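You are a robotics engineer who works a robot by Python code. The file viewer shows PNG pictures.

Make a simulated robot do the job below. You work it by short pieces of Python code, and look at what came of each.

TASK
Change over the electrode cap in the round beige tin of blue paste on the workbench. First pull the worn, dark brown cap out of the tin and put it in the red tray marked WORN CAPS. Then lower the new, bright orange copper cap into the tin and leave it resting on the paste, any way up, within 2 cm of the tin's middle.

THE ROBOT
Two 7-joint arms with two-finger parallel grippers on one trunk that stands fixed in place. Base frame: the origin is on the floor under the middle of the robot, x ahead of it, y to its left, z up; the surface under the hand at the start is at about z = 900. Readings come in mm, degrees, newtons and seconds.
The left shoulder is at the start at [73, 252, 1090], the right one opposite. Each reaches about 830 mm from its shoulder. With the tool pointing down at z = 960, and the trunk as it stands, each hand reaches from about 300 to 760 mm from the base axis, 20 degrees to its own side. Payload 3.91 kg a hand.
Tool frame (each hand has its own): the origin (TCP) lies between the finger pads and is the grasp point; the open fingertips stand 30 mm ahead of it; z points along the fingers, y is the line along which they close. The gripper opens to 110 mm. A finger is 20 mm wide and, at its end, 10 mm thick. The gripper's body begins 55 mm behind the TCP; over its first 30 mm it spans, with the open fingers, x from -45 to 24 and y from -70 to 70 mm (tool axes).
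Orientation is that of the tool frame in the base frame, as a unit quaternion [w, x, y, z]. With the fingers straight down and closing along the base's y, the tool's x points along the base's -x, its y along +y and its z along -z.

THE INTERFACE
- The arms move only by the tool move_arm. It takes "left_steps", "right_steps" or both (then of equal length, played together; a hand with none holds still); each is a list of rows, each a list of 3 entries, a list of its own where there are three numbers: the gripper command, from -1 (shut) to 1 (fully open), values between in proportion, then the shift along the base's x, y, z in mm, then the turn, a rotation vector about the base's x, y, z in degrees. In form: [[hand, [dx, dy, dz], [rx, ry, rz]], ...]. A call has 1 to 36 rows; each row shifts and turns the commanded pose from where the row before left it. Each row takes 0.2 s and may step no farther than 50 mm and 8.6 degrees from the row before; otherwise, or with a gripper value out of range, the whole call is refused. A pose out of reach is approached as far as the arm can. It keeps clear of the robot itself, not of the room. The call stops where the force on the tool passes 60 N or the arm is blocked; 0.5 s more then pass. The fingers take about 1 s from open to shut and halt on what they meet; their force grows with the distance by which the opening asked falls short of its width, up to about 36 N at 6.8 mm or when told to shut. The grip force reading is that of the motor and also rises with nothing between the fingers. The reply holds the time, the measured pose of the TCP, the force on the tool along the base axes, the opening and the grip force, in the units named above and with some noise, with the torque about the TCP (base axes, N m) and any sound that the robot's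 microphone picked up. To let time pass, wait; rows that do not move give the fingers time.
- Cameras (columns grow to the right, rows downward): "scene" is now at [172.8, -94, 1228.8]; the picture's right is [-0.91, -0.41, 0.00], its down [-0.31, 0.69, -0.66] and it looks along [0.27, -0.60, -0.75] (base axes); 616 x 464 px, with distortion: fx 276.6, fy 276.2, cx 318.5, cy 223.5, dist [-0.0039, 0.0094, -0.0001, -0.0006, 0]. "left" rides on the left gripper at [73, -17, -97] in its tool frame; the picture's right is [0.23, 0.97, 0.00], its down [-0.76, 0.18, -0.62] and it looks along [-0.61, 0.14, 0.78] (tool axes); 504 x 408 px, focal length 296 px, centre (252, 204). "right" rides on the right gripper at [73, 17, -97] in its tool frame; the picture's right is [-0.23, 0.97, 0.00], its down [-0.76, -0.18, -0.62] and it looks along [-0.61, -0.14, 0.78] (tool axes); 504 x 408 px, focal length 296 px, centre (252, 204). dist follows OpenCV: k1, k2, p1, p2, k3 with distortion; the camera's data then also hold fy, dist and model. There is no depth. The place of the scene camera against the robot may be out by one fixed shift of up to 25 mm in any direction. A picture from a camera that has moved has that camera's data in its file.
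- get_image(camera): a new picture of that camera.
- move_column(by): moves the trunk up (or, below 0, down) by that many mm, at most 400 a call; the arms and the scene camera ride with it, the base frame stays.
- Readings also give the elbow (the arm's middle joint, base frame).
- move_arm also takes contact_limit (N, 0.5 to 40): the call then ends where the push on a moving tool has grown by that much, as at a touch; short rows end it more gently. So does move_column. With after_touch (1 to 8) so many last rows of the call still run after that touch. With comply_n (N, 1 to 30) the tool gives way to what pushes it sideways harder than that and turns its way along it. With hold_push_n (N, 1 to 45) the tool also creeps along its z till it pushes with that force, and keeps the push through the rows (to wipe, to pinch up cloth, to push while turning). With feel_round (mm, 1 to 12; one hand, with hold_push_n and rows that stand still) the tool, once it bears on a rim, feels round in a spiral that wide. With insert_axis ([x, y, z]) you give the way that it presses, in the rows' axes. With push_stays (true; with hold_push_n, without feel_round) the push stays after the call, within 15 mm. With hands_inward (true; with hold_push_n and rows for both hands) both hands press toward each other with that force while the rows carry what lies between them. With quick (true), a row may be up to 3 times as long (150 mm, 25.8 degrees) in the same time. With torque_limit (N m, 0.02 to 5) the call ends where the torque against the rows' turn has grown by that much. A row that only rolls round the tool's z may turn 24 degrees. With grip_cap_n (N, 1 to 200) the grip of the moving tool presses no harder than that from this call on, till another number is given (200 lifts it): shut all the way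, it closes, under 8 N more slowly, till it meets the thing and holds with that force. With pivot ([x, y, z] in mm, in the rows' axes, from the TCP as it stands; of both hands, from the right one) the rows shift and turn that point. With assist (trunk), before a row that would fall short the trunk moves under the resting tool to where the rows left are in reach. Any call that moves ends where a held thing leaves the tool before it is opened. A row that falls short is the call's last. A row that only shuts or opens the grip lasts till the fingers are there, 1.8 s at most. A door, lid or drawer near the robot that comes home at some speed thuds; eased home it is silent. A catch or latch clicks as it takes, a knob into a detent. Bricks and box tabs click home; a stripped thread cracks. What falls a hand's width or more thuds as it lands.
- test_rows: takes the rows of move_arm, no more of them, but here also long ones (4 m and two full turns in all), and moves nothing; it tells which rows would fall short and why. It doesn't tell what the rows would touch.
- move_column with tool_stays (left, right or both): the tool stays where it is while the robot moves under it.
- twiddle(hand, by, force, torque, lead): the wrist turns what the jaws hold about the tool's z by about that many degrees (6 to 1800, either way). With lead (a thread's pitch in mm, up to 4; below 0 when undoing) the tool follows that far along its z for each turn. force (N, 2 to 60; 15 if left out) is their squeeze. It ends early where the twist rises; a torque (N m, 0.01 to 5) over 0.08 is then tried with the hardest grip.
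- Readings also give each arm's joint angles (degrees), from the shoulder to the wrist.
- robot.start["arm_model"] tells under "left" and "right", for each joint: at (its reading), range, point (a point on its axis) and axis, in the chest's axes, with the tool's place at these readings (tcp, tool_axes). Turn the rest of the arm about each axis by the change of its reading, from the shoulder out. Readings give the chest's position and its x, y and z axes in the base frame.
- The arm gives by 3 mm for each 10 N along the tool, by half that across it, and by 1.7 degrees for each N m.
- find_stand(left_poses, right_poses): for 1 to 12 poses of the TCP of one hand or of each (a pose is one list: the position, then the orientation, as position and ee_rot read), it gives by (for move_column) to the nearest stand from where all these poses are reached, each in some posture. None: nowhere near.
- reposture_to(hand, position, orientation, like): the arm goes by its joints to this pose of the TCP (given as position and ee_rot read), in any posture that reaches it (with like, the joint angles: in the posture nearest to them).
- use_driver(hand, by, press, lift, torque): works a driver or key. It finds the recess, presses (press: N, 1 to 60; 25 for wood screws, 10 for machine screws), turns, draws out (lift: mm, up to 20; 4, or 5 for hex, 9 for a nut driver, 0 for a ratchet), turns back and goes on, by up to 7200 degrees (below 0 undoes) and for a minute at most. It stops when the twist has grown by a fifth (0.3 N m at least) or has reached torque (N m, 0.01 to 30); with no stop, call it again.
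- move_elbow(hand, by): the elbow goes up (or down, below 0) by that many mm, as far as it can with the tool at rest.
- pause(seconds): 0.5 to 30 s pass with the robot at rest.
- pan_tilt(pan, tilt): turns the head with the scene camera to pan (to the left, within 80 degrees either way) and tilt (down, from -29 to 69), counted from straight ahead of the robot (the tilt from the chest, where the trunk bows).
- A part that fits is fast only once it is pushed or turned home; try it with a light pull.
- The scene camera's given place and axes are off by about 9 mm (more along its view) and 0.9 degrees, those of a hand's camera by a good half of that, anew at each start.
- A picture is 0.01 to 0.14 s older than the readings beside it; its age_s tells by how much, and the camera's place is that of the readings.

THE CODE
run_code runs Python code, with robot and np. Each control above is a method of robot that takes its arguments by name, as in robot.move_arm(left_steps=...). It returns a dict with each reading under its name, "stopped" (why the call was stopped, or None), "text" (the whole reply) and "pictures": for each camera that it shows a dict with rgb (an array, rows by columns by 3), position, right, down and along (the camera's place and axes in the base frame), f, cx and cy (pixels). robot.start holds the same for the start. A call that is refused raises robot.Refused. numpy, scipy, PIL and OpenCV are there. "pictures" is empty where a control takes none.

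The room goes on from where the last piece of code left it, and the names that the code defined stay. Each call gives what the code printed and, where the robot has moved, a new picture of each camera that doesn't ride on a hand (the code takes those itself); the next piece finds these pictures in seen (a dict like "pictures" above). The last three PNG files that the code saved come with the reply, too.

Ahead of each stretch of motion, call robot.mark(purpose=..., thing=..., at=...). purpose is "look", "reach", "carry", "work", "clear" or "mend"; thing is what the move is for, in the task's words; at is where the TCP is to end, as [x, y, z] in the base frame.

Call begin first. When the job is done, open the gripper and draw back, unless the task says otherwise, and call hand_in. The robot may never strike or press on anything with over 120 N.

Request:
begin()

```text
The code runs in /workdir/runs/start0.
t: 0.0
left_position: [430.7, -28.4, 1148.1]
left_ee_rot: [0.0, -0.001, 1.0, 0.0]
left_force: [0.0, 0.9, -0.8]
left_wrist_torque: [0.02, -0.03, -0.01]
left_width: 110.1
left_finger_force: 0.1
left_joint angles: [142.4, 5.1, -73.2, 83.3, -69.2, 109.9, -94.8]
left_elbow: [380.1, 253.3, 1223.2]
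right_position: [273.2, -334.7, 1251.8]
right_ee_rot: [0.0, 0.0, 1.0, 0.0]
right_force: [0.1, 1.0, 0.0]
right_wrist_torque: [0.04, -0.01, -0.01]
right_width: 110.0
right_finger_force: 0.0
right_joint angles: [35.9, 123.2, 44.8, 111.0, -35.2, 114.5, -133.5]
right_elbow: [73.8, -519.6, 1290.6]
trunk travel left (down, up): [-354.0, 160.0]
chest position: [54.6, -0.7, 1098.8]
chest axes: [[0.8618, 0.0003, -0.5072], [-0.0004, 1.0, 0.0], [0.5072, 0.0002, 0.8618]]
head pan, tilt: [-65.9, 48.8]
at 0 s; pictures: scene
```

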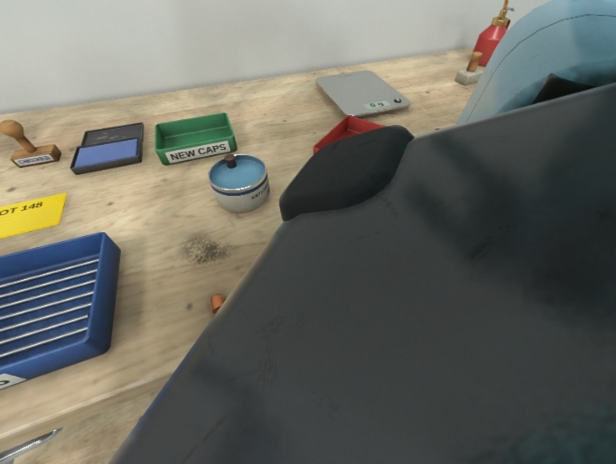

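```python
from PIL import Image
import cv2
print(robot.start.keys())
print(robot.start['arm_model'])
def grab(cam, name=None, scale=2):
    r = robot.get_image(camera=cam)
    p = r['pictures'][cam]
    im = Image.fromarray(p['rgb'])
    im = im.resize((im.width*scale, im.height*scale), Image.LANCZOS)
    im.save(name or f'{cam}.png')
    print(cam, {k:(np.round(v,4).tolist() if not isinstance(v,str) else v) for k,v in p.items() if k!='rgb'})
    return p
S0=grab('scene'); L0=grab('left'); R0=grab('right')
```

```text
dict_keys(['stopped', 'text', 't', 'left_position', 'left_ee_rot', 'left_force', 'left_wrist_torque', 'left_width', 'left_finger_force', 'left_joint angles', 'left_elbow', 'right_position', 'right_ee_rot', 'right_force', 'right_wrist_torque', 'right_width', 'right_finger_force', 'right_joint angles', 'right_elbow', 'trunk travel left (down, up)', 'chest position', 'chest axes', 'head pan, tilt', 'pictures', 'arm_model'])
{'left': {'at': [142.39, 5.1, -73.24, 83.3, -69.18, 109.91, -94.78], 'range': [[-66.0, 170.0], [-23.0, 147.0], [-147.0, 147.0], [2.0, 144.0], [-164.0, 164.0], [-115.0, 115.0], [-172.0, 172.0]], 'point': [[20.0, 182.0, 0.0], [20.0, 252.0, 0.0], [80.7, 260.9, 78.8], [217.0, 253.0, 269.9], [225.5, 166.9, 325.4], [203.7, -28.8, 395.1], [231.6, -28.8, 347.7]], 'axis': [[0.0, -1.0, 0.0], [-0.7922, 0.0, 0.6103], [-0.6079, -0.0889, -0.7891], [0.7742, -0.2873, -0.564], [0.1043, 0.9368, -0.3339], [0.8587, 0.0845, 0.5054], [-0.5072, 0.0002, 0.8618]], 'slides': [False, False, False, False, False, False, False], 'tcp': [300.0, -28.9, 231.4], 'tool_axes': [[-0.8618, -0.0011, -0.5072], [-0.0008, 1.0, -0.0008], [0.5072, -0.0002, -0.8618]]}, 'right': {'at': [35.87, 123.19, 44.83, 111.04, -35.21, 114.49, -133.45], 'range': [[-66.0, 170.0], [-23.0, 147.0], [-147.0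, 147.0], [2.0, 144.0], [-164.0, 164.0], [-115.0, 115.0], [-172.0, 172.0]], 'point': [[20.0, -182.0, 0.0], [20.0, -252.0, 0.0], [-12.0, -335.5, 44.3], [-79.9, -518.9, 174.5], [-54.1, -473.2, 262.8], [14.6, -335.2, 403.8], [42.6, -335.2, 356.4]], 'axis': [[0.0, -1.0, 0.0], [-0.8104, 0.0, -0.5859], [-0.3208, -0.8368, 0.4437], [-0.9191, 0.3882, 0.0678], [0.3289, 0.6607, 0.6747], [-0.6257, 0.6876, -0.3684], [0.5074, 0.0001, -0.8617]], 'slides': [False, False, False, False, False, False, False], 'tcp': [111.1, -335.2, 240.1], 'tool_axes': [[-0.8617, -0.0001, -0.5074], [-0.0002, 1.0, 0.0], [0.5074, 0.0001, -0.8617]]}}
scene {'position': [172.8, -94.0, 1228.8], 'right': [-0.9124, -0.4093, 0.0], 'down': [-0.3078, 0.6862, -0.659], 'along': [0.2697, -0.6013, -0.7521], 'f': 276.6, 'cx': 318.5, 'cy': 223.5, 'fy': 276.2, 'dist': [-0.0039, 0.0094, -0.0001, -0.0006, 0.0], 'model': 'radial', 'age_s': 0.016}
left {'position': [358.8, -46.0, 1243.0], 'right': [-0.2282, 0.9736, 0.0002], 'down': [0.7615, 0.1784, 0.6231], 'along': [0.6066, 0.1423, -0.7822], 'f': 295.8, 'cx': 252.0, 'cy': 204.0, 'age_s': 0.027}
right {'position': [200.8, -319.1, 1348.9], 'right': [0.2278, 0.9738, -0.0005], 'down': [0.7614, -0.1778, 0.6234], 'along': [0.6069, -0.1423, -0.7819], 'f': 295.8, 'cx': 252.0, 'cy': 204.0, 'age_s': 0.027}
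at 0 s; pictures: scene.png, left.png, right.png
```

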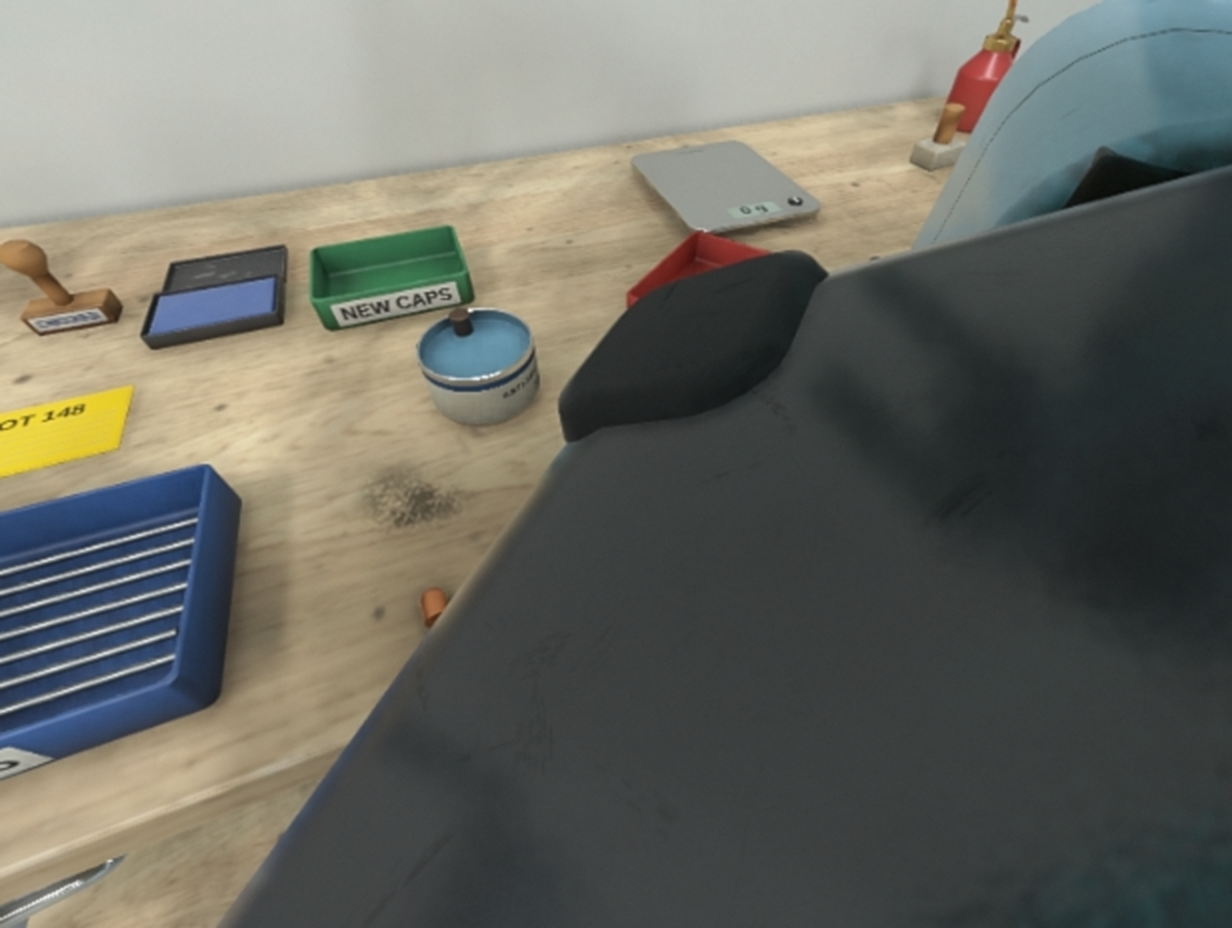

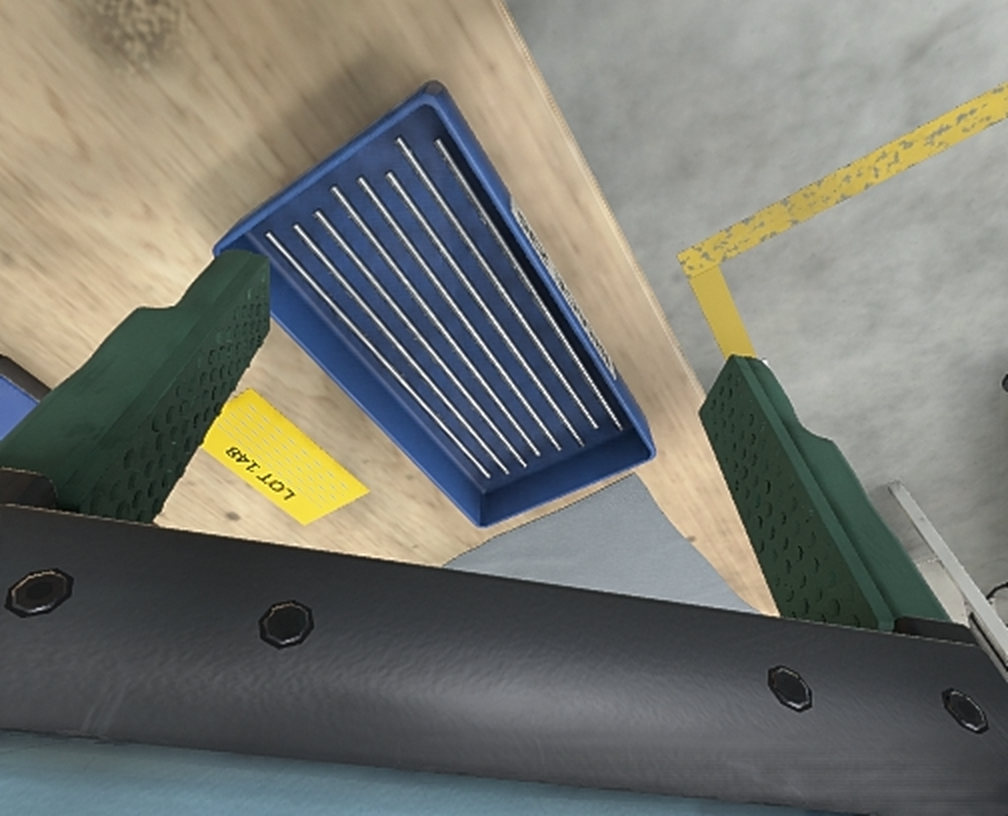

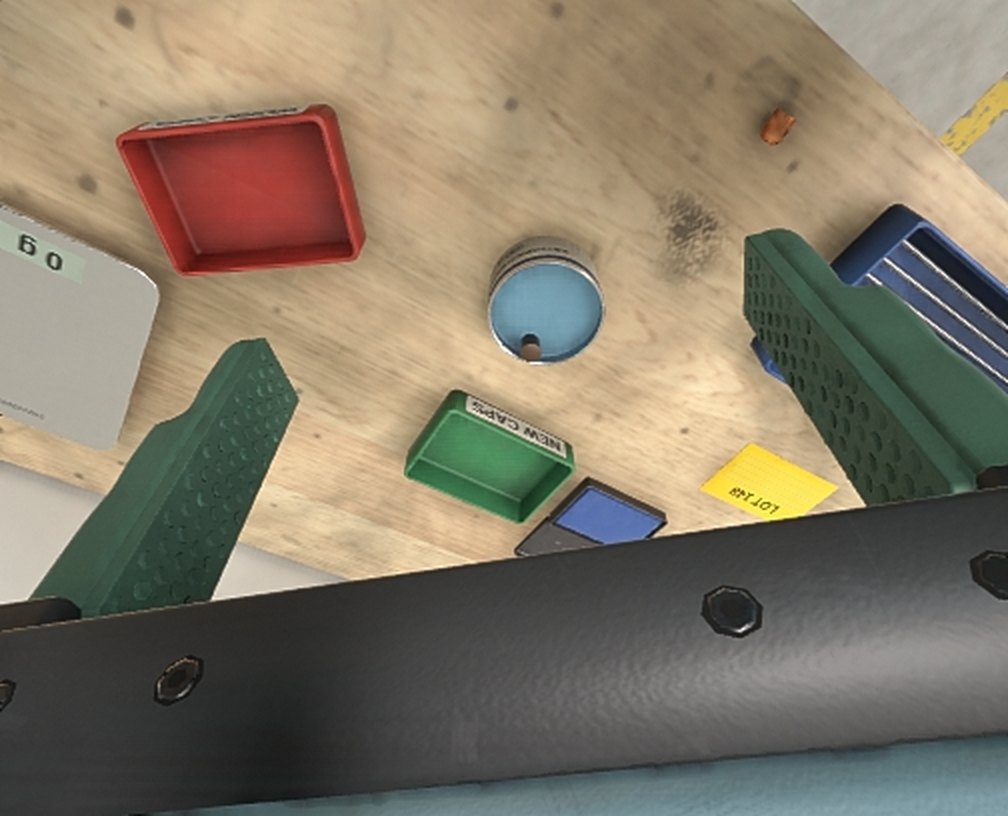

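```python
def ray(p,u,v):
    f=p['f']; fy=p.get('fy',f)
    if 'dist' in p:
        K=np.array([[f,0,p['cx']],[0,fy,p['cy']],[0,0,1.]])
        x,y=cv2.undistortPoints(np.array([[[u,v]]],float),K,np.array(p['dist'],float))[0,0]
    else:
        x=(u-p['cx'])/f; y=(v-p['cy'])/fy
    d=np.array(p['right'])*x+np.array(p['down'])*y+np.array(p['along'])
    return np.array(p['position'],float), d/np.linalg.norm(d)
def onz(p,u,v,z):
    o,d=ray(p,u,v); return o+d*(z-o[2])/d[2]
def tri(*obs):
    A=np.zeros((3,3));b=np.zeros(3)
    for p,u,v in obs:
        o,d=ray(p,u,v); M=np.eye(3)-np.outer(d,d); A+=M;b+=M@o
    X=np.linalg.solve(A,b)
    return X,[np.linalg.norm(np.cross(X-ray(*o)[0],ray(*o)[1])) for o in obs]
def proj(p,X):
    X=np.atleast_2d(X)-np.array(p['position']); z=X@np.array(p['along'])
    x=X@np.array(p['right'])/z; y=X@np.array(p['down'])/z
    if 'dist' in p:
        k1,k2,p1,p2,k3=p['dist']; r2=x*x+y*y; c=1+k1*r2+k2*r2**2+k3*r2**3
        x,y=x*c+2*p1*x*y+p2*(r2+2*x*x), y*c+p1*(r2+2*y*y)+2*p2*x*y
    return np.stack([x*p['f']+p['cx'], y*p.get('fy',p['f'])+p['cy']],1)
def crop(p,u0,v0,u1,v1,s,name,pts=None,grid=10):
    im=cv2.resize(p['rgb'][v0:v1,u0:u1],None,fx=s,fy=s,interpolation=cv2.INTER_CUBIC).copy()
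    for u in range((u0//grid+1)*grid,u1,grid):
        x=int((u-u0+.5)*s); cv2.line(im,(x,0),(x,8),(255,255,0),1); cv2.putText(im,str(u),(x-12,22),0,.4,(255,255,0),1)
    for v in range((v0//grid+1)*grid,v1,grid):
        y=int((v-v0+.5)*s); cv2.line(im,(0,y),(8,y),(255,255,0),1); cv2.putText(im,str(v),(10,y+4),0,.4,(255,255,0),1)
    if pts is not None:
        for u,v in pts: cv2.circle(im,(int((u-u0+.5)*s),int((v-v0+.5)*s)),1,(0,255,0),-1)
    if name: Image.fromarray(im).save(name)
    return im
crop(S0,195,140,285,225,10,'a.png'); crop(R0,230,105,320,195,10,'b.png')
Image.fromarray(np.hstack([crop(S0,195,283,240,328,14,None),crop(R0,366,40,411,85,14,None)])).save('c.png')
print(tri((S0,230,157),(R0,265.5,175.5)))
print(tri((S0,238,172),(R0,273,155)))
print(tri((S0,217,303),(R0,388.5,63)))
print(tri((S0,189,306),(R0,396,83)))
print(tri((S0,204,249),(R0,345,114),(L0,67,8)))
```

```text
(array([ 434.13681842, -354.18938942,  986.01289145]), [np.float64(0.981147018581327), np.float64(0.9811470185813888)])
(array([ 409.17518366, -337.42125928,  977.76106997]), [np.float64(0.01980407206023841), np.float64(0.019804072060319484)])
(array([ 331.7697008 , -171.37772154,  940.66002297]), [np.float64(1.0766725893421218), np.float64(1.076672589342123)])
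(array([ 362.51711744, -157.5473004 ,  933.13001753]), [np.float64(1.170115275779391), np.float64(1.1701152757792308)])
(array([ 417.59140984, -223.66439768,  902.89197793]), [np.float64(16.550022268362333), np.float64(11.956196816683493), np.float64(15.358440610379578)])
at 0 s; pictures: a.png, b.png, c.png
```

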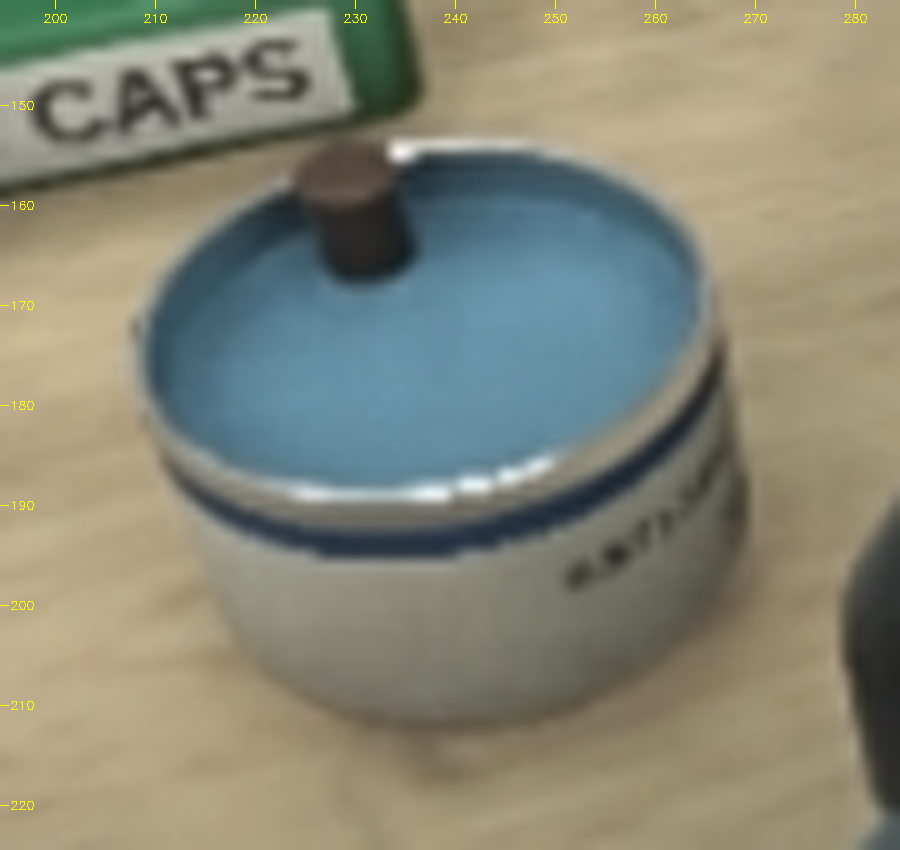

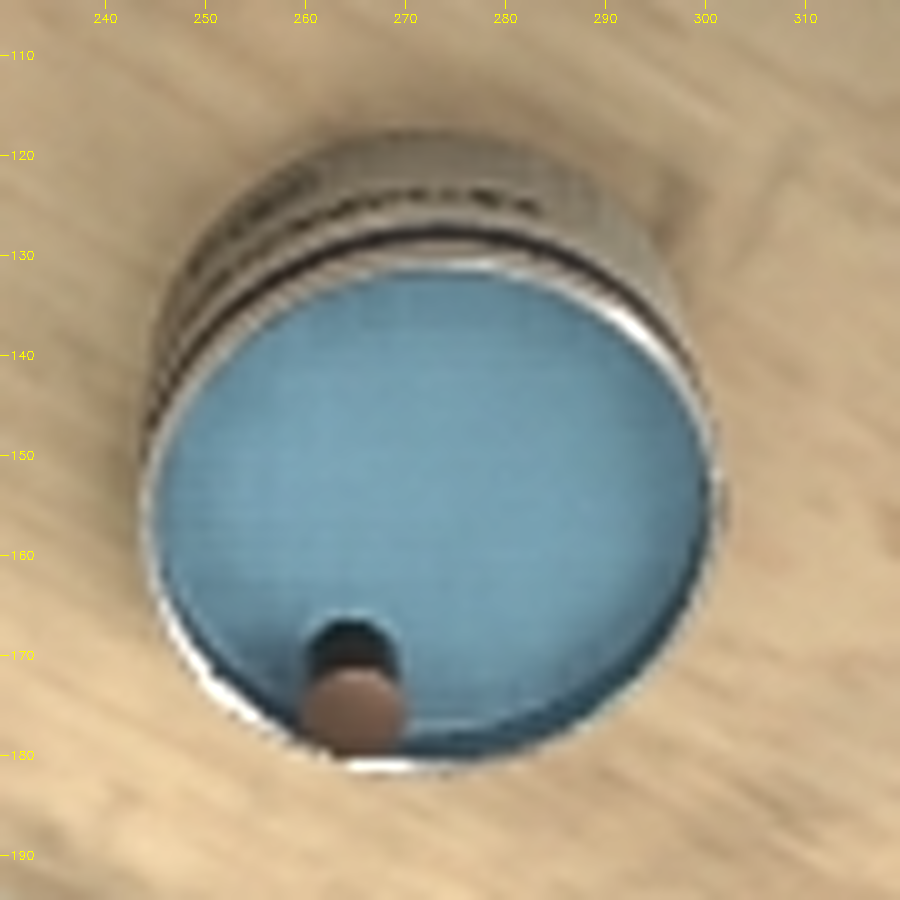

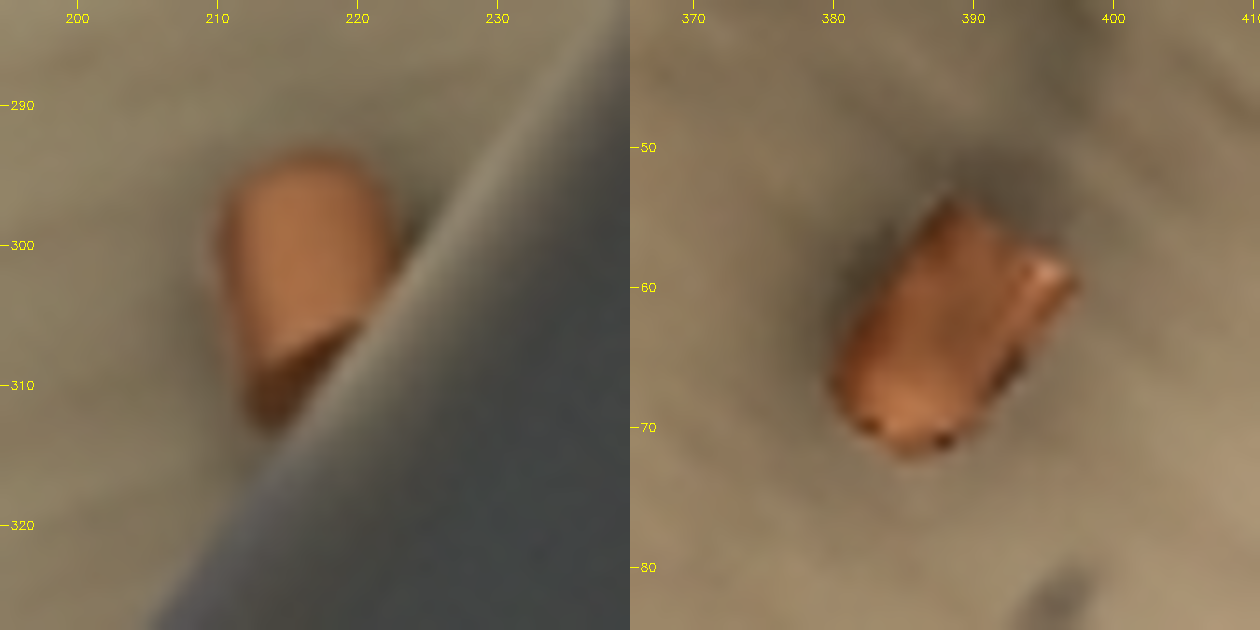

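```python
crop(L0,90,20,240,275,4,'a.png',grid=20); crop(R0,340,80,504,275,5,'b.png',grid=20); crop(S0,0,180,140,400,5,'c.png',grid=20)
```

```text
at 0 s; pictures: a.png, b.png, c.png
```

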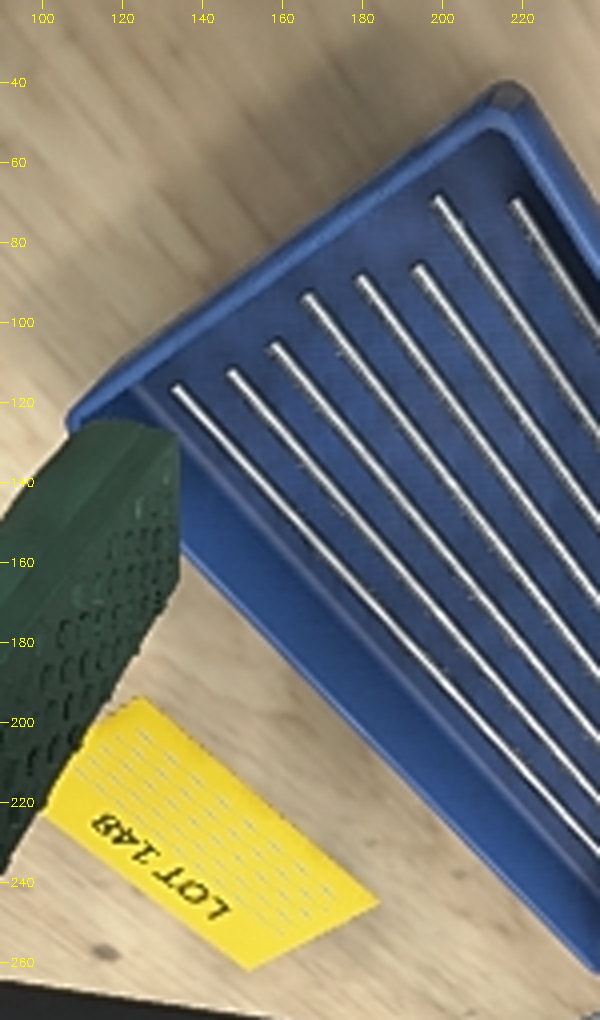

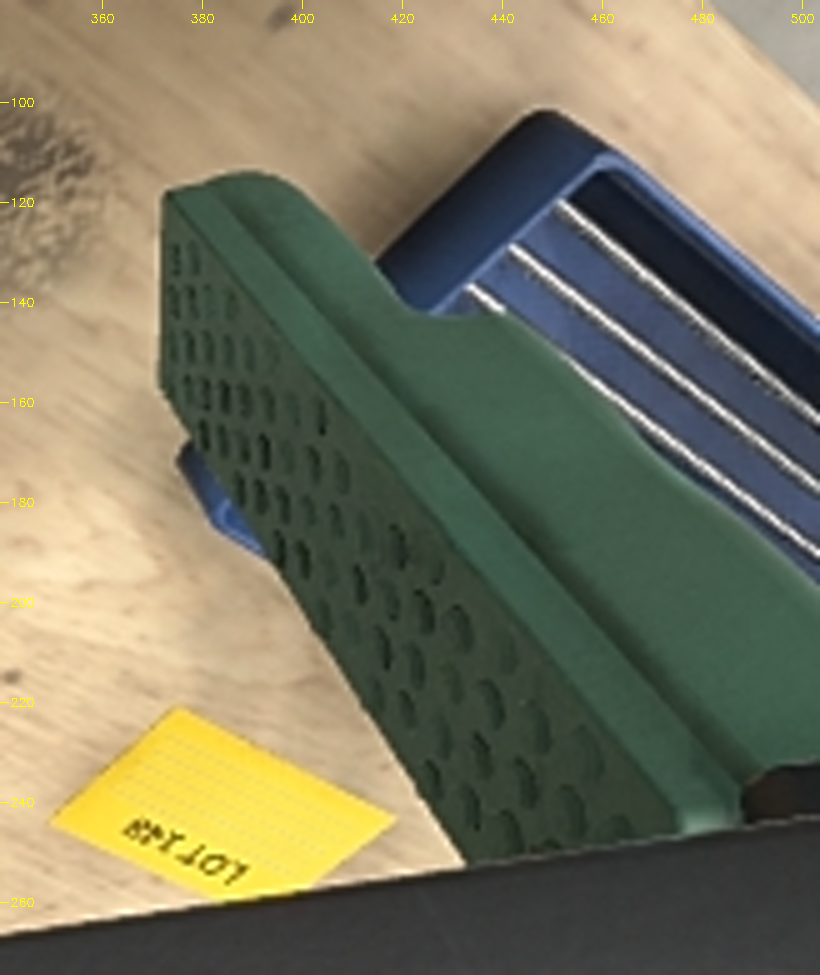

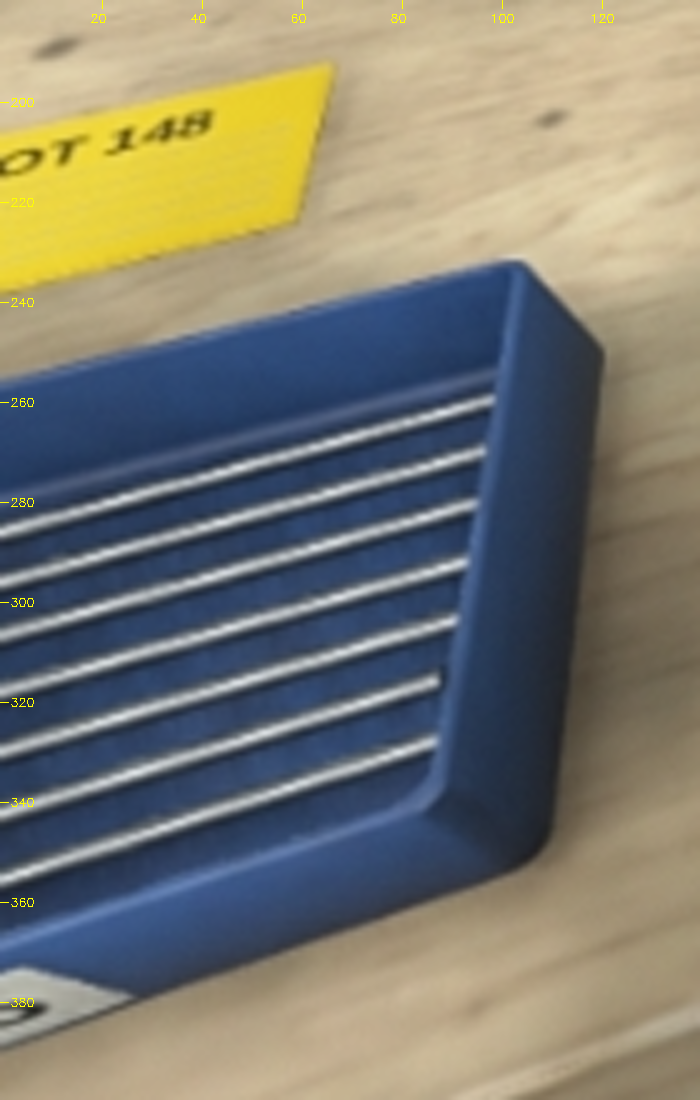

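```python
print(tri((L0,124.5,193.3),(R0,375,220.5)))
print(tri((L0,184.5,245),(R0,419,243)))
print(tri((L0,215,48),(R0,461,111.5)))
print('with scene')
print(tri((S0,59,223.7),(R0,375,220.5)),tri((S0,59,223.7),(L0,124.5,193.3)))
print(tri((S0,66.5,192),(R0,349.5,243.5)))
print(tri((S0,109.7,203),(R0,341.8,215)))
print(tri((S0,85,340),(R0,461,111.5)),tri((S0,85,340),(L0,215,48)))
print(tri((S0,10.5,189),(L0,115.7,257.5)))
for z in (900,910,920):
    print(z,'card R',onz(R0,375,220.5,z),'L',onz(L0,124.5,193.3,z),'S',onz(S0,59,223.7,z))
    print('  new',onz(R0,388.5,63,z+8), 'tin bottom near', onz(R0,271,117.3,z))
```

```text
(array([ 648.03660651, -167.16058102,  899.54823926]), [np.float64(0.12075706661382281), np.float64(0.1207570666137142)])
(array([735.61193019, -73.21252288, 900.47480808]), [np.float64(0.43759694481309513), np.float64(0.4375969448130025)])
(array([423.13537347, -66.30946071, 938.24985855]), [np.float64(0.2869040660886827), np.float64(0.28690406608874963)])
with scene
(array([ 612.60880573, -179.43553693,  934.31347188]), [np.float64(0.7789532411695368), np.float64(0.7789532411694453)]) (array([ 648.38259672, -176.97674127,  904.44997212]), [np.float64(11.001519180944863), np.float64(11.001519180944872)])
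(array([ 664.37862617, -227.58219566,  935.02705875]), [np.float64(0.4034778907141626), np.float64(0.4034778907144234)])
(array([ 586.74626188, -238.88465034,  932.29818826]), [np.float64(0.5977128090346917), np.float64(0.5977128090347417)])
(array([405.99559645, -85.4479323 , 966.8107842 ]), [np.float64(1.9109743906008132), np.float64(1.9109743906005698)]) (array([423.78678379, -75.77391335, 941.44857589]), [np.float64(9.88444153284858), np.float64(9.884441532848546)])
(array([ 793.44514588, -195.71724223,  906.09381115]), [np.float64(11.020491993184057), np.float64(11.020491993183896)])
900 card R [ 647.75483331 -167.30560049  900.        ] L [ 647.50075755 -166.95327454  900.        ] S [ 662.4572931  -189.59357774  900.        ]
  new [ 343.40319478 -159.03662017  908.        ] tin bottom near [ 386.17783504 -331.96061657  900.        ]
910 card R [ 637.79816516 -170.68707519  910.        ] L [ 639.08382585 -163.42694001  910.        ] S [ 647.56503966 -186.68623049  910.        ]
  new [ 340.16882883 -162.66699848  918.        ] tin bottom near [ 382.04823302 -331.67412477  910.        ]
920 card R [ 627.84149701 -174.0685499   920.        ] L [ 630.66689414 -159.90060547  920.        ] S [ 632.67278622 -183.77888323  920.        ]
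  new [ 336.93446288 -166.29737679  928.        ] tin bottom near [ 377.91863099 -331.38763298  920.        ]
at 0 s; pictures: none, as the robot has not moved
```

```python
from scipy.optimize import least_squares
from scipy.spatial.transform import Rotation as Rot
crop(S0,140,60,430,260,4,'a.png',grid=20); crop(R0,0,0,320,270,4,'b.png',grid=20)
```

```text
at 0 s; pictures: a.png, b.png
```

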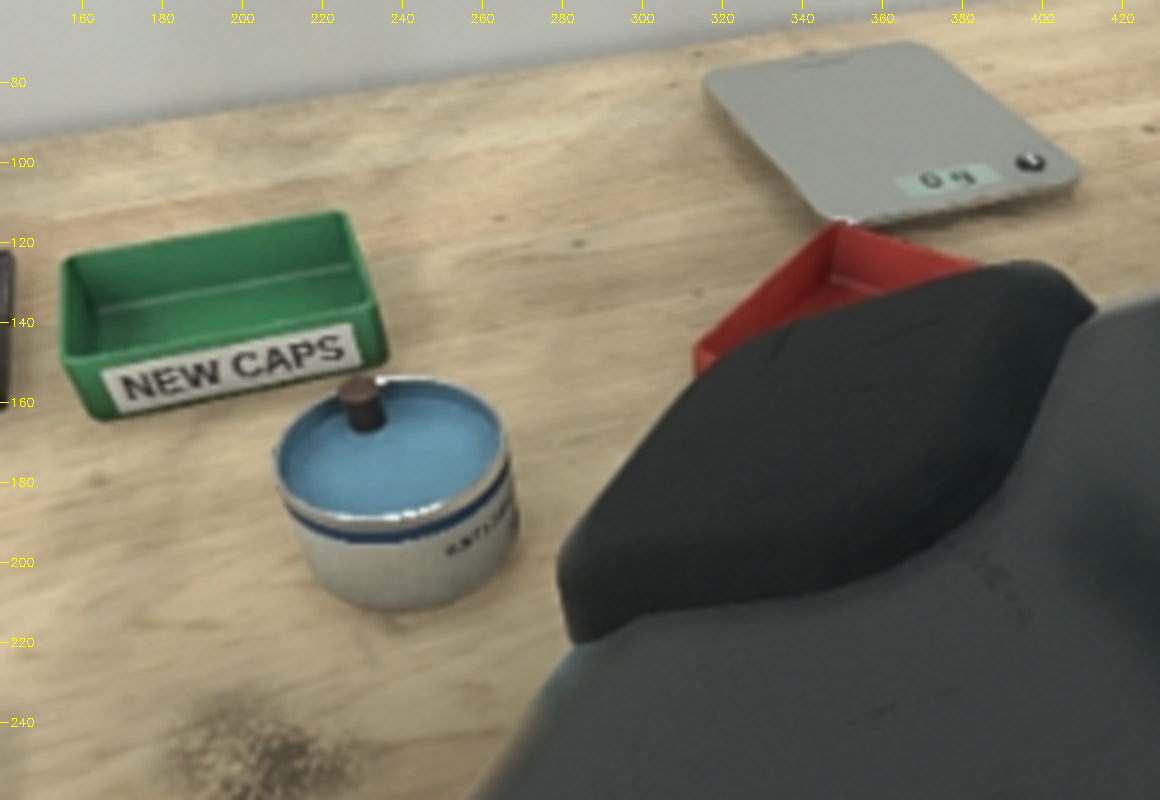

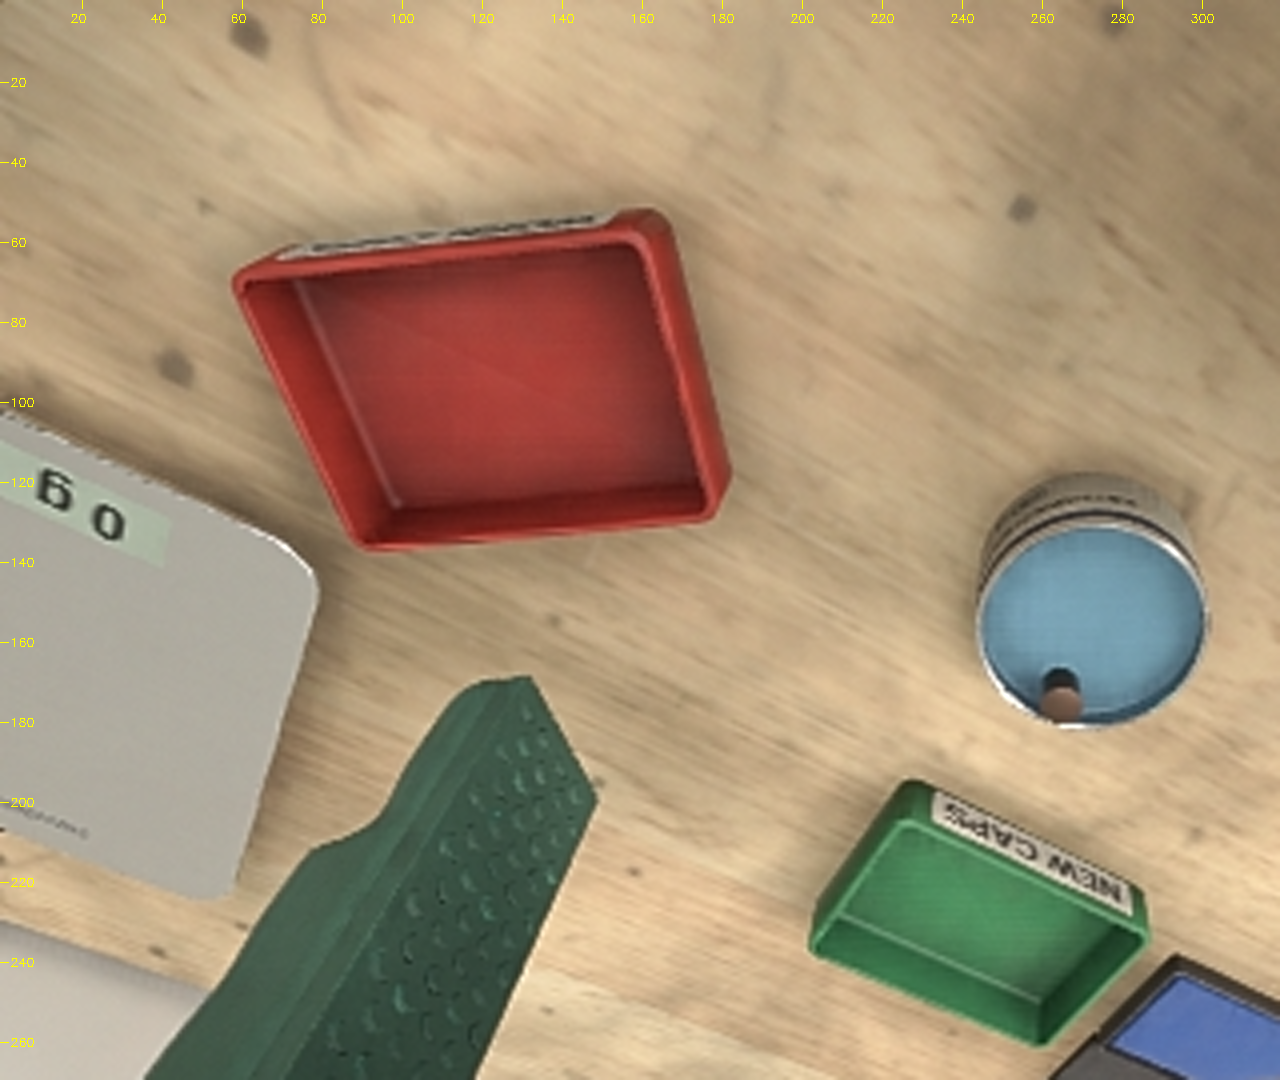

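```python
pairs=[((59,223.7),(375,220.5)),((66.5,192),(349.5,243.5)),((109.7,203),(341.8,215)),((189,306),(396,83)),
((284,120),(148.5,195)),((264.3,113.8),(157.8,217.3)),((314,132.8),(137.7,154.5)),((163.5,179.5),(298,208)),((308.5,72.2),(38.7,237))]
def adj(p,x):
    q=dict(p); R=Rot.from_rotvec(np.radians(x[3:6]))
    q['position']=np.array(p['position'])+x[:3]
    for k in('right','down','along'): q[k]=R.apply(p[k])
    return q
P3=np.array([onz(R0,*b,900) for a,b in pairs]); U=np.array([a for a,b in pairs])
sol=least_squares(lambda x: np.r_[(proj(adj(S0,x),P3)-U).ravel(), x[3:]/1.0*0.5],np.zeros(6))
print(sol.x, np.round(sol.fun,1)); sx=sol.x
S0c=adj(S0,sx)
print('worn top',tri((S0c,229.2,156.8),(R0,264.8,175.8)))
print('worn base',tri((S0c,230.9,164.3),(R0,264.6,170.7)))
print('new',tri((S0c,217,303),(R0,388.5,63)))
print('tray corner',tri((S0c,349.5,115),(R0,89.5,136.5)),tri((S0c,313.5,147),(R0,177,128.5)))
rimR=[(244.4,156),(250.5,172),(268,181),(301,154),(292,136),(275,131),(260,133.7),(249,143),(293,172.5),(282,179.3),(298.7,164.5)]
rimS=[(208.5,175),(226,188.7),(237,189),(248,186),(265.3,170),(243,154),(235,154.6),(255,156.3),(215,163.5),(213,183.3),(259,179.8),(263,162.5)]
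def circ_res(x,obs):
    return np.array([np.linalg.norm(onz(p,u,v,x[2])[:2]-x[:2])-x[3] for p,pts in obs for u,v in pts])
s=least_squares(circ_res,[420,-335,950,42],args=([(R0,rimR),(S0c,rimS)],)); print('rim',s.x,np.round(s.fun,1))
tin=s.x
for uv in [(58.5,69),(161,58),(177,128.5),(89.5,136.5)]: print(onz(R0,*uv,935))
```

```text
[ 1.17570552 21.48238803  4.98436053  0.54235712  1.09610207 -0.58026558] [-0.2  0.7 -0.9  0.7 -0.1 -0.1  0.8 -1.  -1.2  0.2 -1.1 -0.1 -1.5  0.2
  0.6 -0.2  4.1 -0.   0.3  0.5 -0.3]
worn top (array([ 452.42210047, -357.61404258,  959.71219698]), [np.float64(0.08539460093679083), np.float64(0.08539460093690251)])
worn base (array([ 452.85789066, -357.40752818,  944.56724084]), [np.float64(0.1295377187807367), np.float64(0.1295377187806799)])
new (array([ 344.04688825, -158.33129791,  906.0847546 ]), [np.float64(0.02410549873285597), np.float64(0.02410549873292404)])
tray corner (array([ 332.77650003, -599.59360981,  942.04387563]), [np.float64(3.5503413208959596), np.float64(3.5503413208958836)]) (array([ 354.40030512, -469.58997539,  937.54889841]), [np.float64(1.4583486838616526), np.float64(1.4583486838616047)])
rim [ 426.4520672  -339.90761769  953.37738688   43.20829232] [-0.3 -0.4  0.6 -0.3  0.6 -0.6 -0.  -0.3 -0.1  0.4 -0.4  0.5  0.1  0.3
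 -0.5  0.8  0.2 -0.2  0.4 -0.7  0.1  0.   0.1]
[ 243.65725369 -590.16056106  935.        ]
[ 261.97088439 -453.63784585  935.        ]
[ 356.87819597 -470.3495573   935.        ]
[ 338.78826906 -604.33840551  935.        ]
at 0 s; pictures: none, as the robot has not moved
```

```python
def q2R(q): return Rot.from_quat([q[1],q[2],q[3],q[0]])
def R2q(R): x,y,z,w=R.as_quat(); return [w,x,y,z]
DOWN=q2R([0,0,1,0])
def yawR(a): return Rot.from_euler('z',a,degrees=True)*DOWN
def g(w): return float(np.clip(w/55-1,-1,1))
def seg(p0,R0_,p1,R1,g0,g1,n=None,step=35,astep=7,ease=True):
    p0=np.array(p0,float);p1=np.array(p1,float)
    rv=np.degrees((R1*R0_.inv()).as_rotvec()); d=p1-p0
    k=1.5 if ease else 1
    if n is None: n=int(max(1,np.ceil(k*np.linalg.norm(d)/step),np.ceil(k*np.linalg.norm(rv)/astep)))
    t=np.linspace(0,1,n+1); s=3*t**2-2*t**3 if ease else t
    return [[float(g1),(d*ds).tolist(),(rv*ds).tolist()] for ds in np.diff(s)]
st=robot.start
def show(r,h='right'):
    print('stopped',r['stopped'],'t',r['t'])
    for k in ('position','ee_rot','force','wrist_torque','width','finger_force','joint angles','elbow'): print(' ',k,r[f'{h}_{k}'])
    print('  chest',r.get('chest position'))
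    for l in r['text'].split('\n'):
        if not l.startswith(('left_','right_','chest','head','trunk','t:')): print('  >',l)
a=onz(R0,392.7,56.5,908); b=onz(R0,384.8,70.5,908); print(a,b,np.linalg.norm(b-a),np.degrees(np.arctan2(*(b-a)[1::-1])))
p0=st['right_position'];Rr=q2R(st['right_ee_rot'])
wps=[([449,-355,1035],-34),([449,-355,980],-34),([449,-355,1030],-34),([300,-530,1010],-34),([300,-530,945],-34),([300,-530,1020],-34),([344,-158,1020],-50),([344,-158,933],-50),([344,-158,1020],-50),([426,-340,1020],-50),([426,-340,975],-50)]
rows=[];p=p0;R=Rr
for w,y in wps:
    rows+=seg(p,R,w,yawR(y),0,0,n=1);p=w;R=yawR(y)
print(robot.test_rows(right_steps=rows)['text'])
```

```text
[ 336.1705698 -153.8901864  908.       ] [ 352.34584987 -163.57560408  908.        ] 18.85330212538285 -30.91228809015347
every row is in reach
at 0 s; pictures: scene
```

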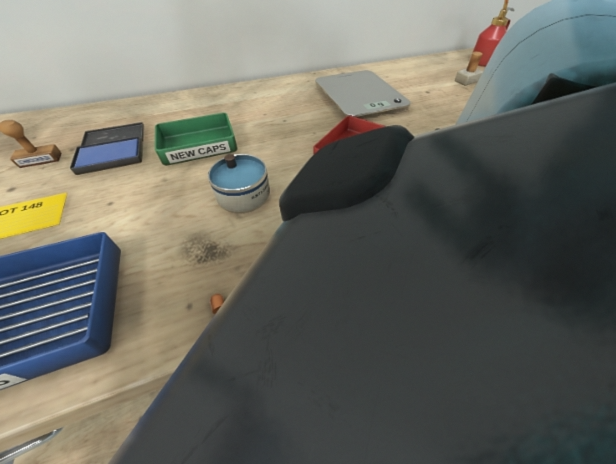

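```python
cmd={'p':np.array(st['right_position'],float),'R':q2R(st['right_ee_rot'])}
def go(p,R=None,w=None,gr=None,n=None,step=40,ease=True,**kw):
    R=cmd['R'] if R is None else R
    gr=g(w) if w is not None else (cmd['g'] if gr is None else gr)
    rows=seg(cmd['p'],cmd['R'],p,R,0,gr,n=n,step=step,ease=ease)
    r=robot.move_arm(right_steps=rows,**kw)
    cmd.update(p=np.array(p,float),R=R,g=gr)
    if r['stopped']: cmd.update(p=np.array(r['right_position'],float))
    show(r); return r
robot.mark(purpose='reach',thing='worn, dark brown cap',at=[448,-354.5,1015])
r=go([448,-354.5,1015],yawR(-34),w=30)
R1=grab('right'); S1=grab('scene')
```

```text
stopped None t 2.8
  position [448.0, -356.0, 1013.2]
  ee_rot [-0.001, 0.292, 0.957, 0.002]
  force [-0.6, 0.5, -0.4]
  wrist_torque [-0.01, -0.01, 0.02]
  width 30.3
  finger_force 0.0
  joint angles [4.9, 126.9, 27.0, 112.5, -60.1, 74.8, -110.8]
  elbow [189.3, -509.8, 1266.8]
  chest [54.5, -0.7, 1099.1]
  > right joints allow a turn about the tool's z of: [290.0, -60.0]
right {'position': [398.0, -302.5, 1111.8], 'right': [0.7312, 0.6822, 0.003], 'down': [0.5337, -0.5748, 0.6202], 'along': [0.4248, -0.452, -0.7844], 'f': 295.8, 'cx': 252.0, 'cy': 204.0, 'age_s': 0.04}
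scene {'position': [172.6, -94.0, 1229.1], 'right': [-0.9126, -0.4089, 0.0], 'down': [-0.3075, 0.6863, -0.6591], 'along': [0.2695, -0.6015, -0.7521], 'f': 276.6, 'cx': 318.5, 'cy': 223.5, 'fy': 276.2, 'dist': [-0.0039, 0.0094, -0.0001, -0.0006, 0.0], 'model': 'radial', 'age_s': 0.029}
at 3 s; pictures: scene, right.png, scene.png
```

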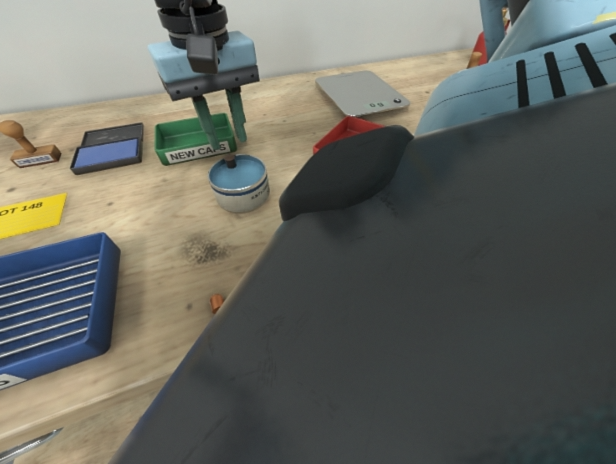

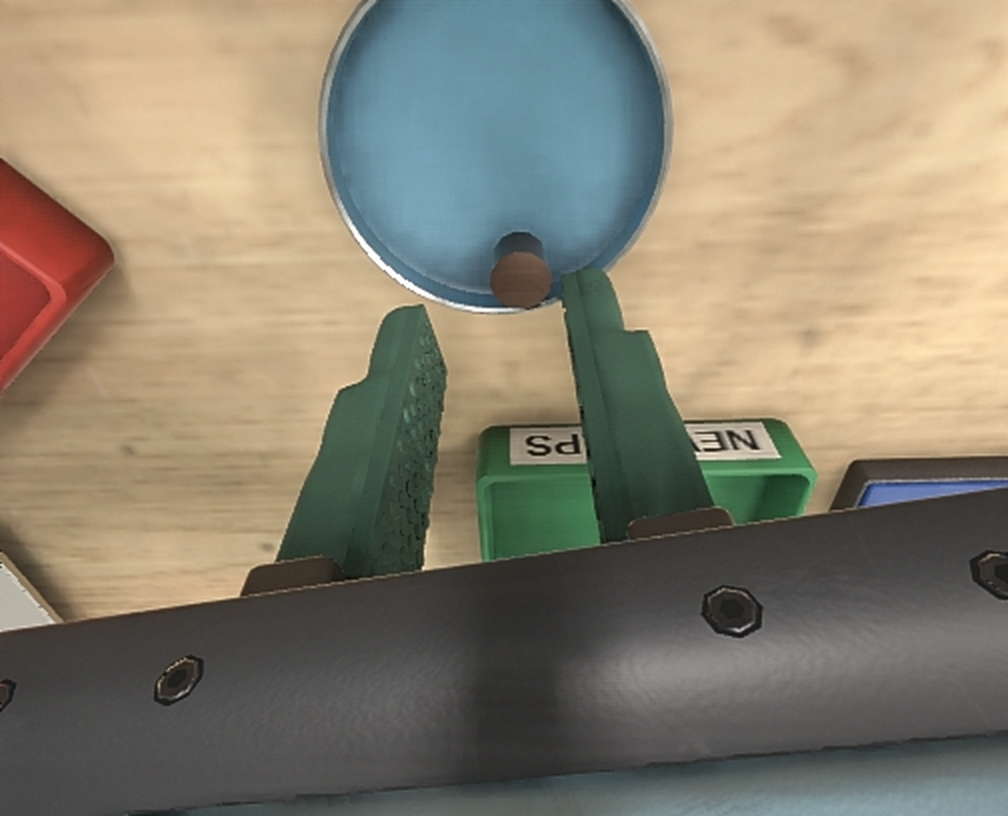

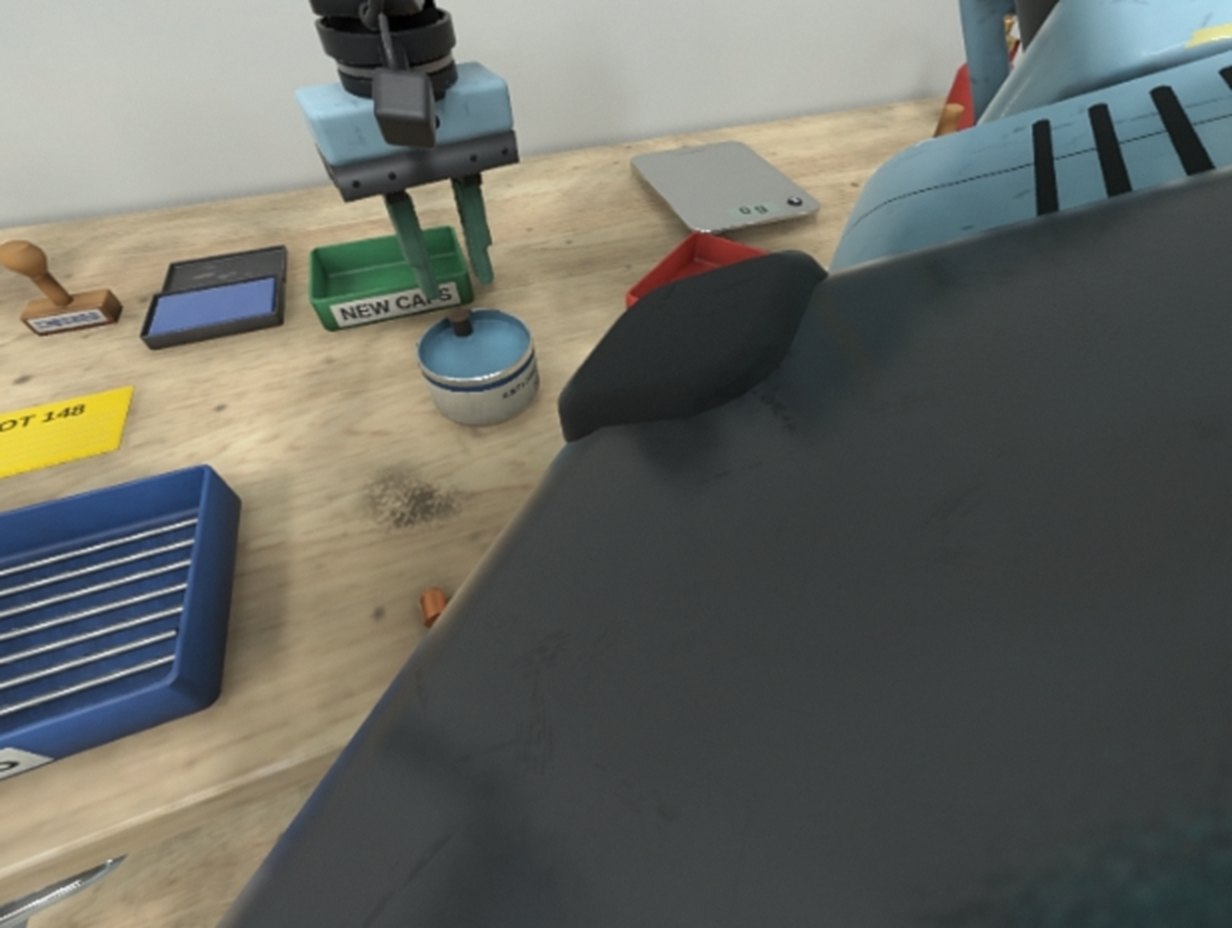

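```python
r1=robot.get_image(camera='right'); show(r1); R1=r1['pictures']['right']
def tips(r,h='right'):
    P=np.array(r[h+'_position']);R=q2R(r[h+'_ee_rot']);w=r[h+'_width']/2
    return np.array([P+R.apply([x,s*y,30]) for s in(-1,1) for y in (w,w+10) for x in(-10,10)])
def circ(c,rad,n=60): 
    t=np.linspace(0,2*np.pi,n,endpoint=False); return np.array(c[:3])+np.stack([rad*np.cos(t),rad*np.sin(t),0*t],1)
pts=np.vstack([tips(r1),circ(tin,tin[3]),circ([452.4,-357.6,959.7],8,16)])
crop(R1,150,0,350,200,5,'a.png',pts=proj(R1,pts))
crop(R1,180,100,330,210,8,'b.png',pts=proj(R1,tips(r1)))
S1c=adj(S1,sx)
crop(S1,190,110,280,200,10,'c.png',pts=proj(S1c,pts))
```

```text
Traceback (most recent call last):
  File "code9", line 1, in <module>
    r1=robot.get_image(camera='right'); show(r1); R1=r1['pictures']['right']
                                        ~~~~^^^^
  File "code7", line 15, in show
    print('stopped',r['stopped'],'t',r['t'])
                                     ~^^^^^
KeyError: 't'
at 3 s; pictures: none, as the robot has not moved
```

```python
print(r1.keys()); R1=r1['pictures']['right']; print(R1['position']); r1=r
def tips(r,h='right'):
    P=np.array(r[h+'_position']);R=q2R(r[h+'_ee_rot']);w=r[h+'_width']/2
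    return np.array([P+R.apply([x,s*y,30]) for s in(-1,1) for y in (w,w+10) for x in(-10,10)])
def circ(c,rad,n=60): 
    t=np.linspace(0,2*np.pi,n,endpoint=False); return np.array(c[:3])+np.stack([rad*np.cos(t),rad*np.sin(t),0*t],1)
pts=np.vstack([tips(r1),circ(tin,tin[3]),circ([452.4,-357.6,959.7],8,16)])
crop(R1,150,0,350,200,5,'a.png',pts=proj(R1,pts))
crop(R1,180,100,330,210,8,'b.png',pts=proj(R1,tips(r1)))
S1c=adj(S1,sx)
crop(S1,190,110,280,200,10,'c.png',pts=proj(S1c,pts))
print(proj(R1,tips(r1)))
```

```text
dict_keys(['stopped', 'text', 'taken', 'pictures'])
[ 398.  -302.5 1111.8]
[[227.57572014 180.80241826]
 [216.10270109 147.14850592]
 [209.30307905 184.36992409]
 [196.39782488 151.34635293]
 [285.02779601 169.58561525]
 [278.25586134 133.90764841]
 [304.70999656 165.74291047]
 [299.61792266 129.35676139]]
at 3 s; pictures: a.png, b.png, c.png
```

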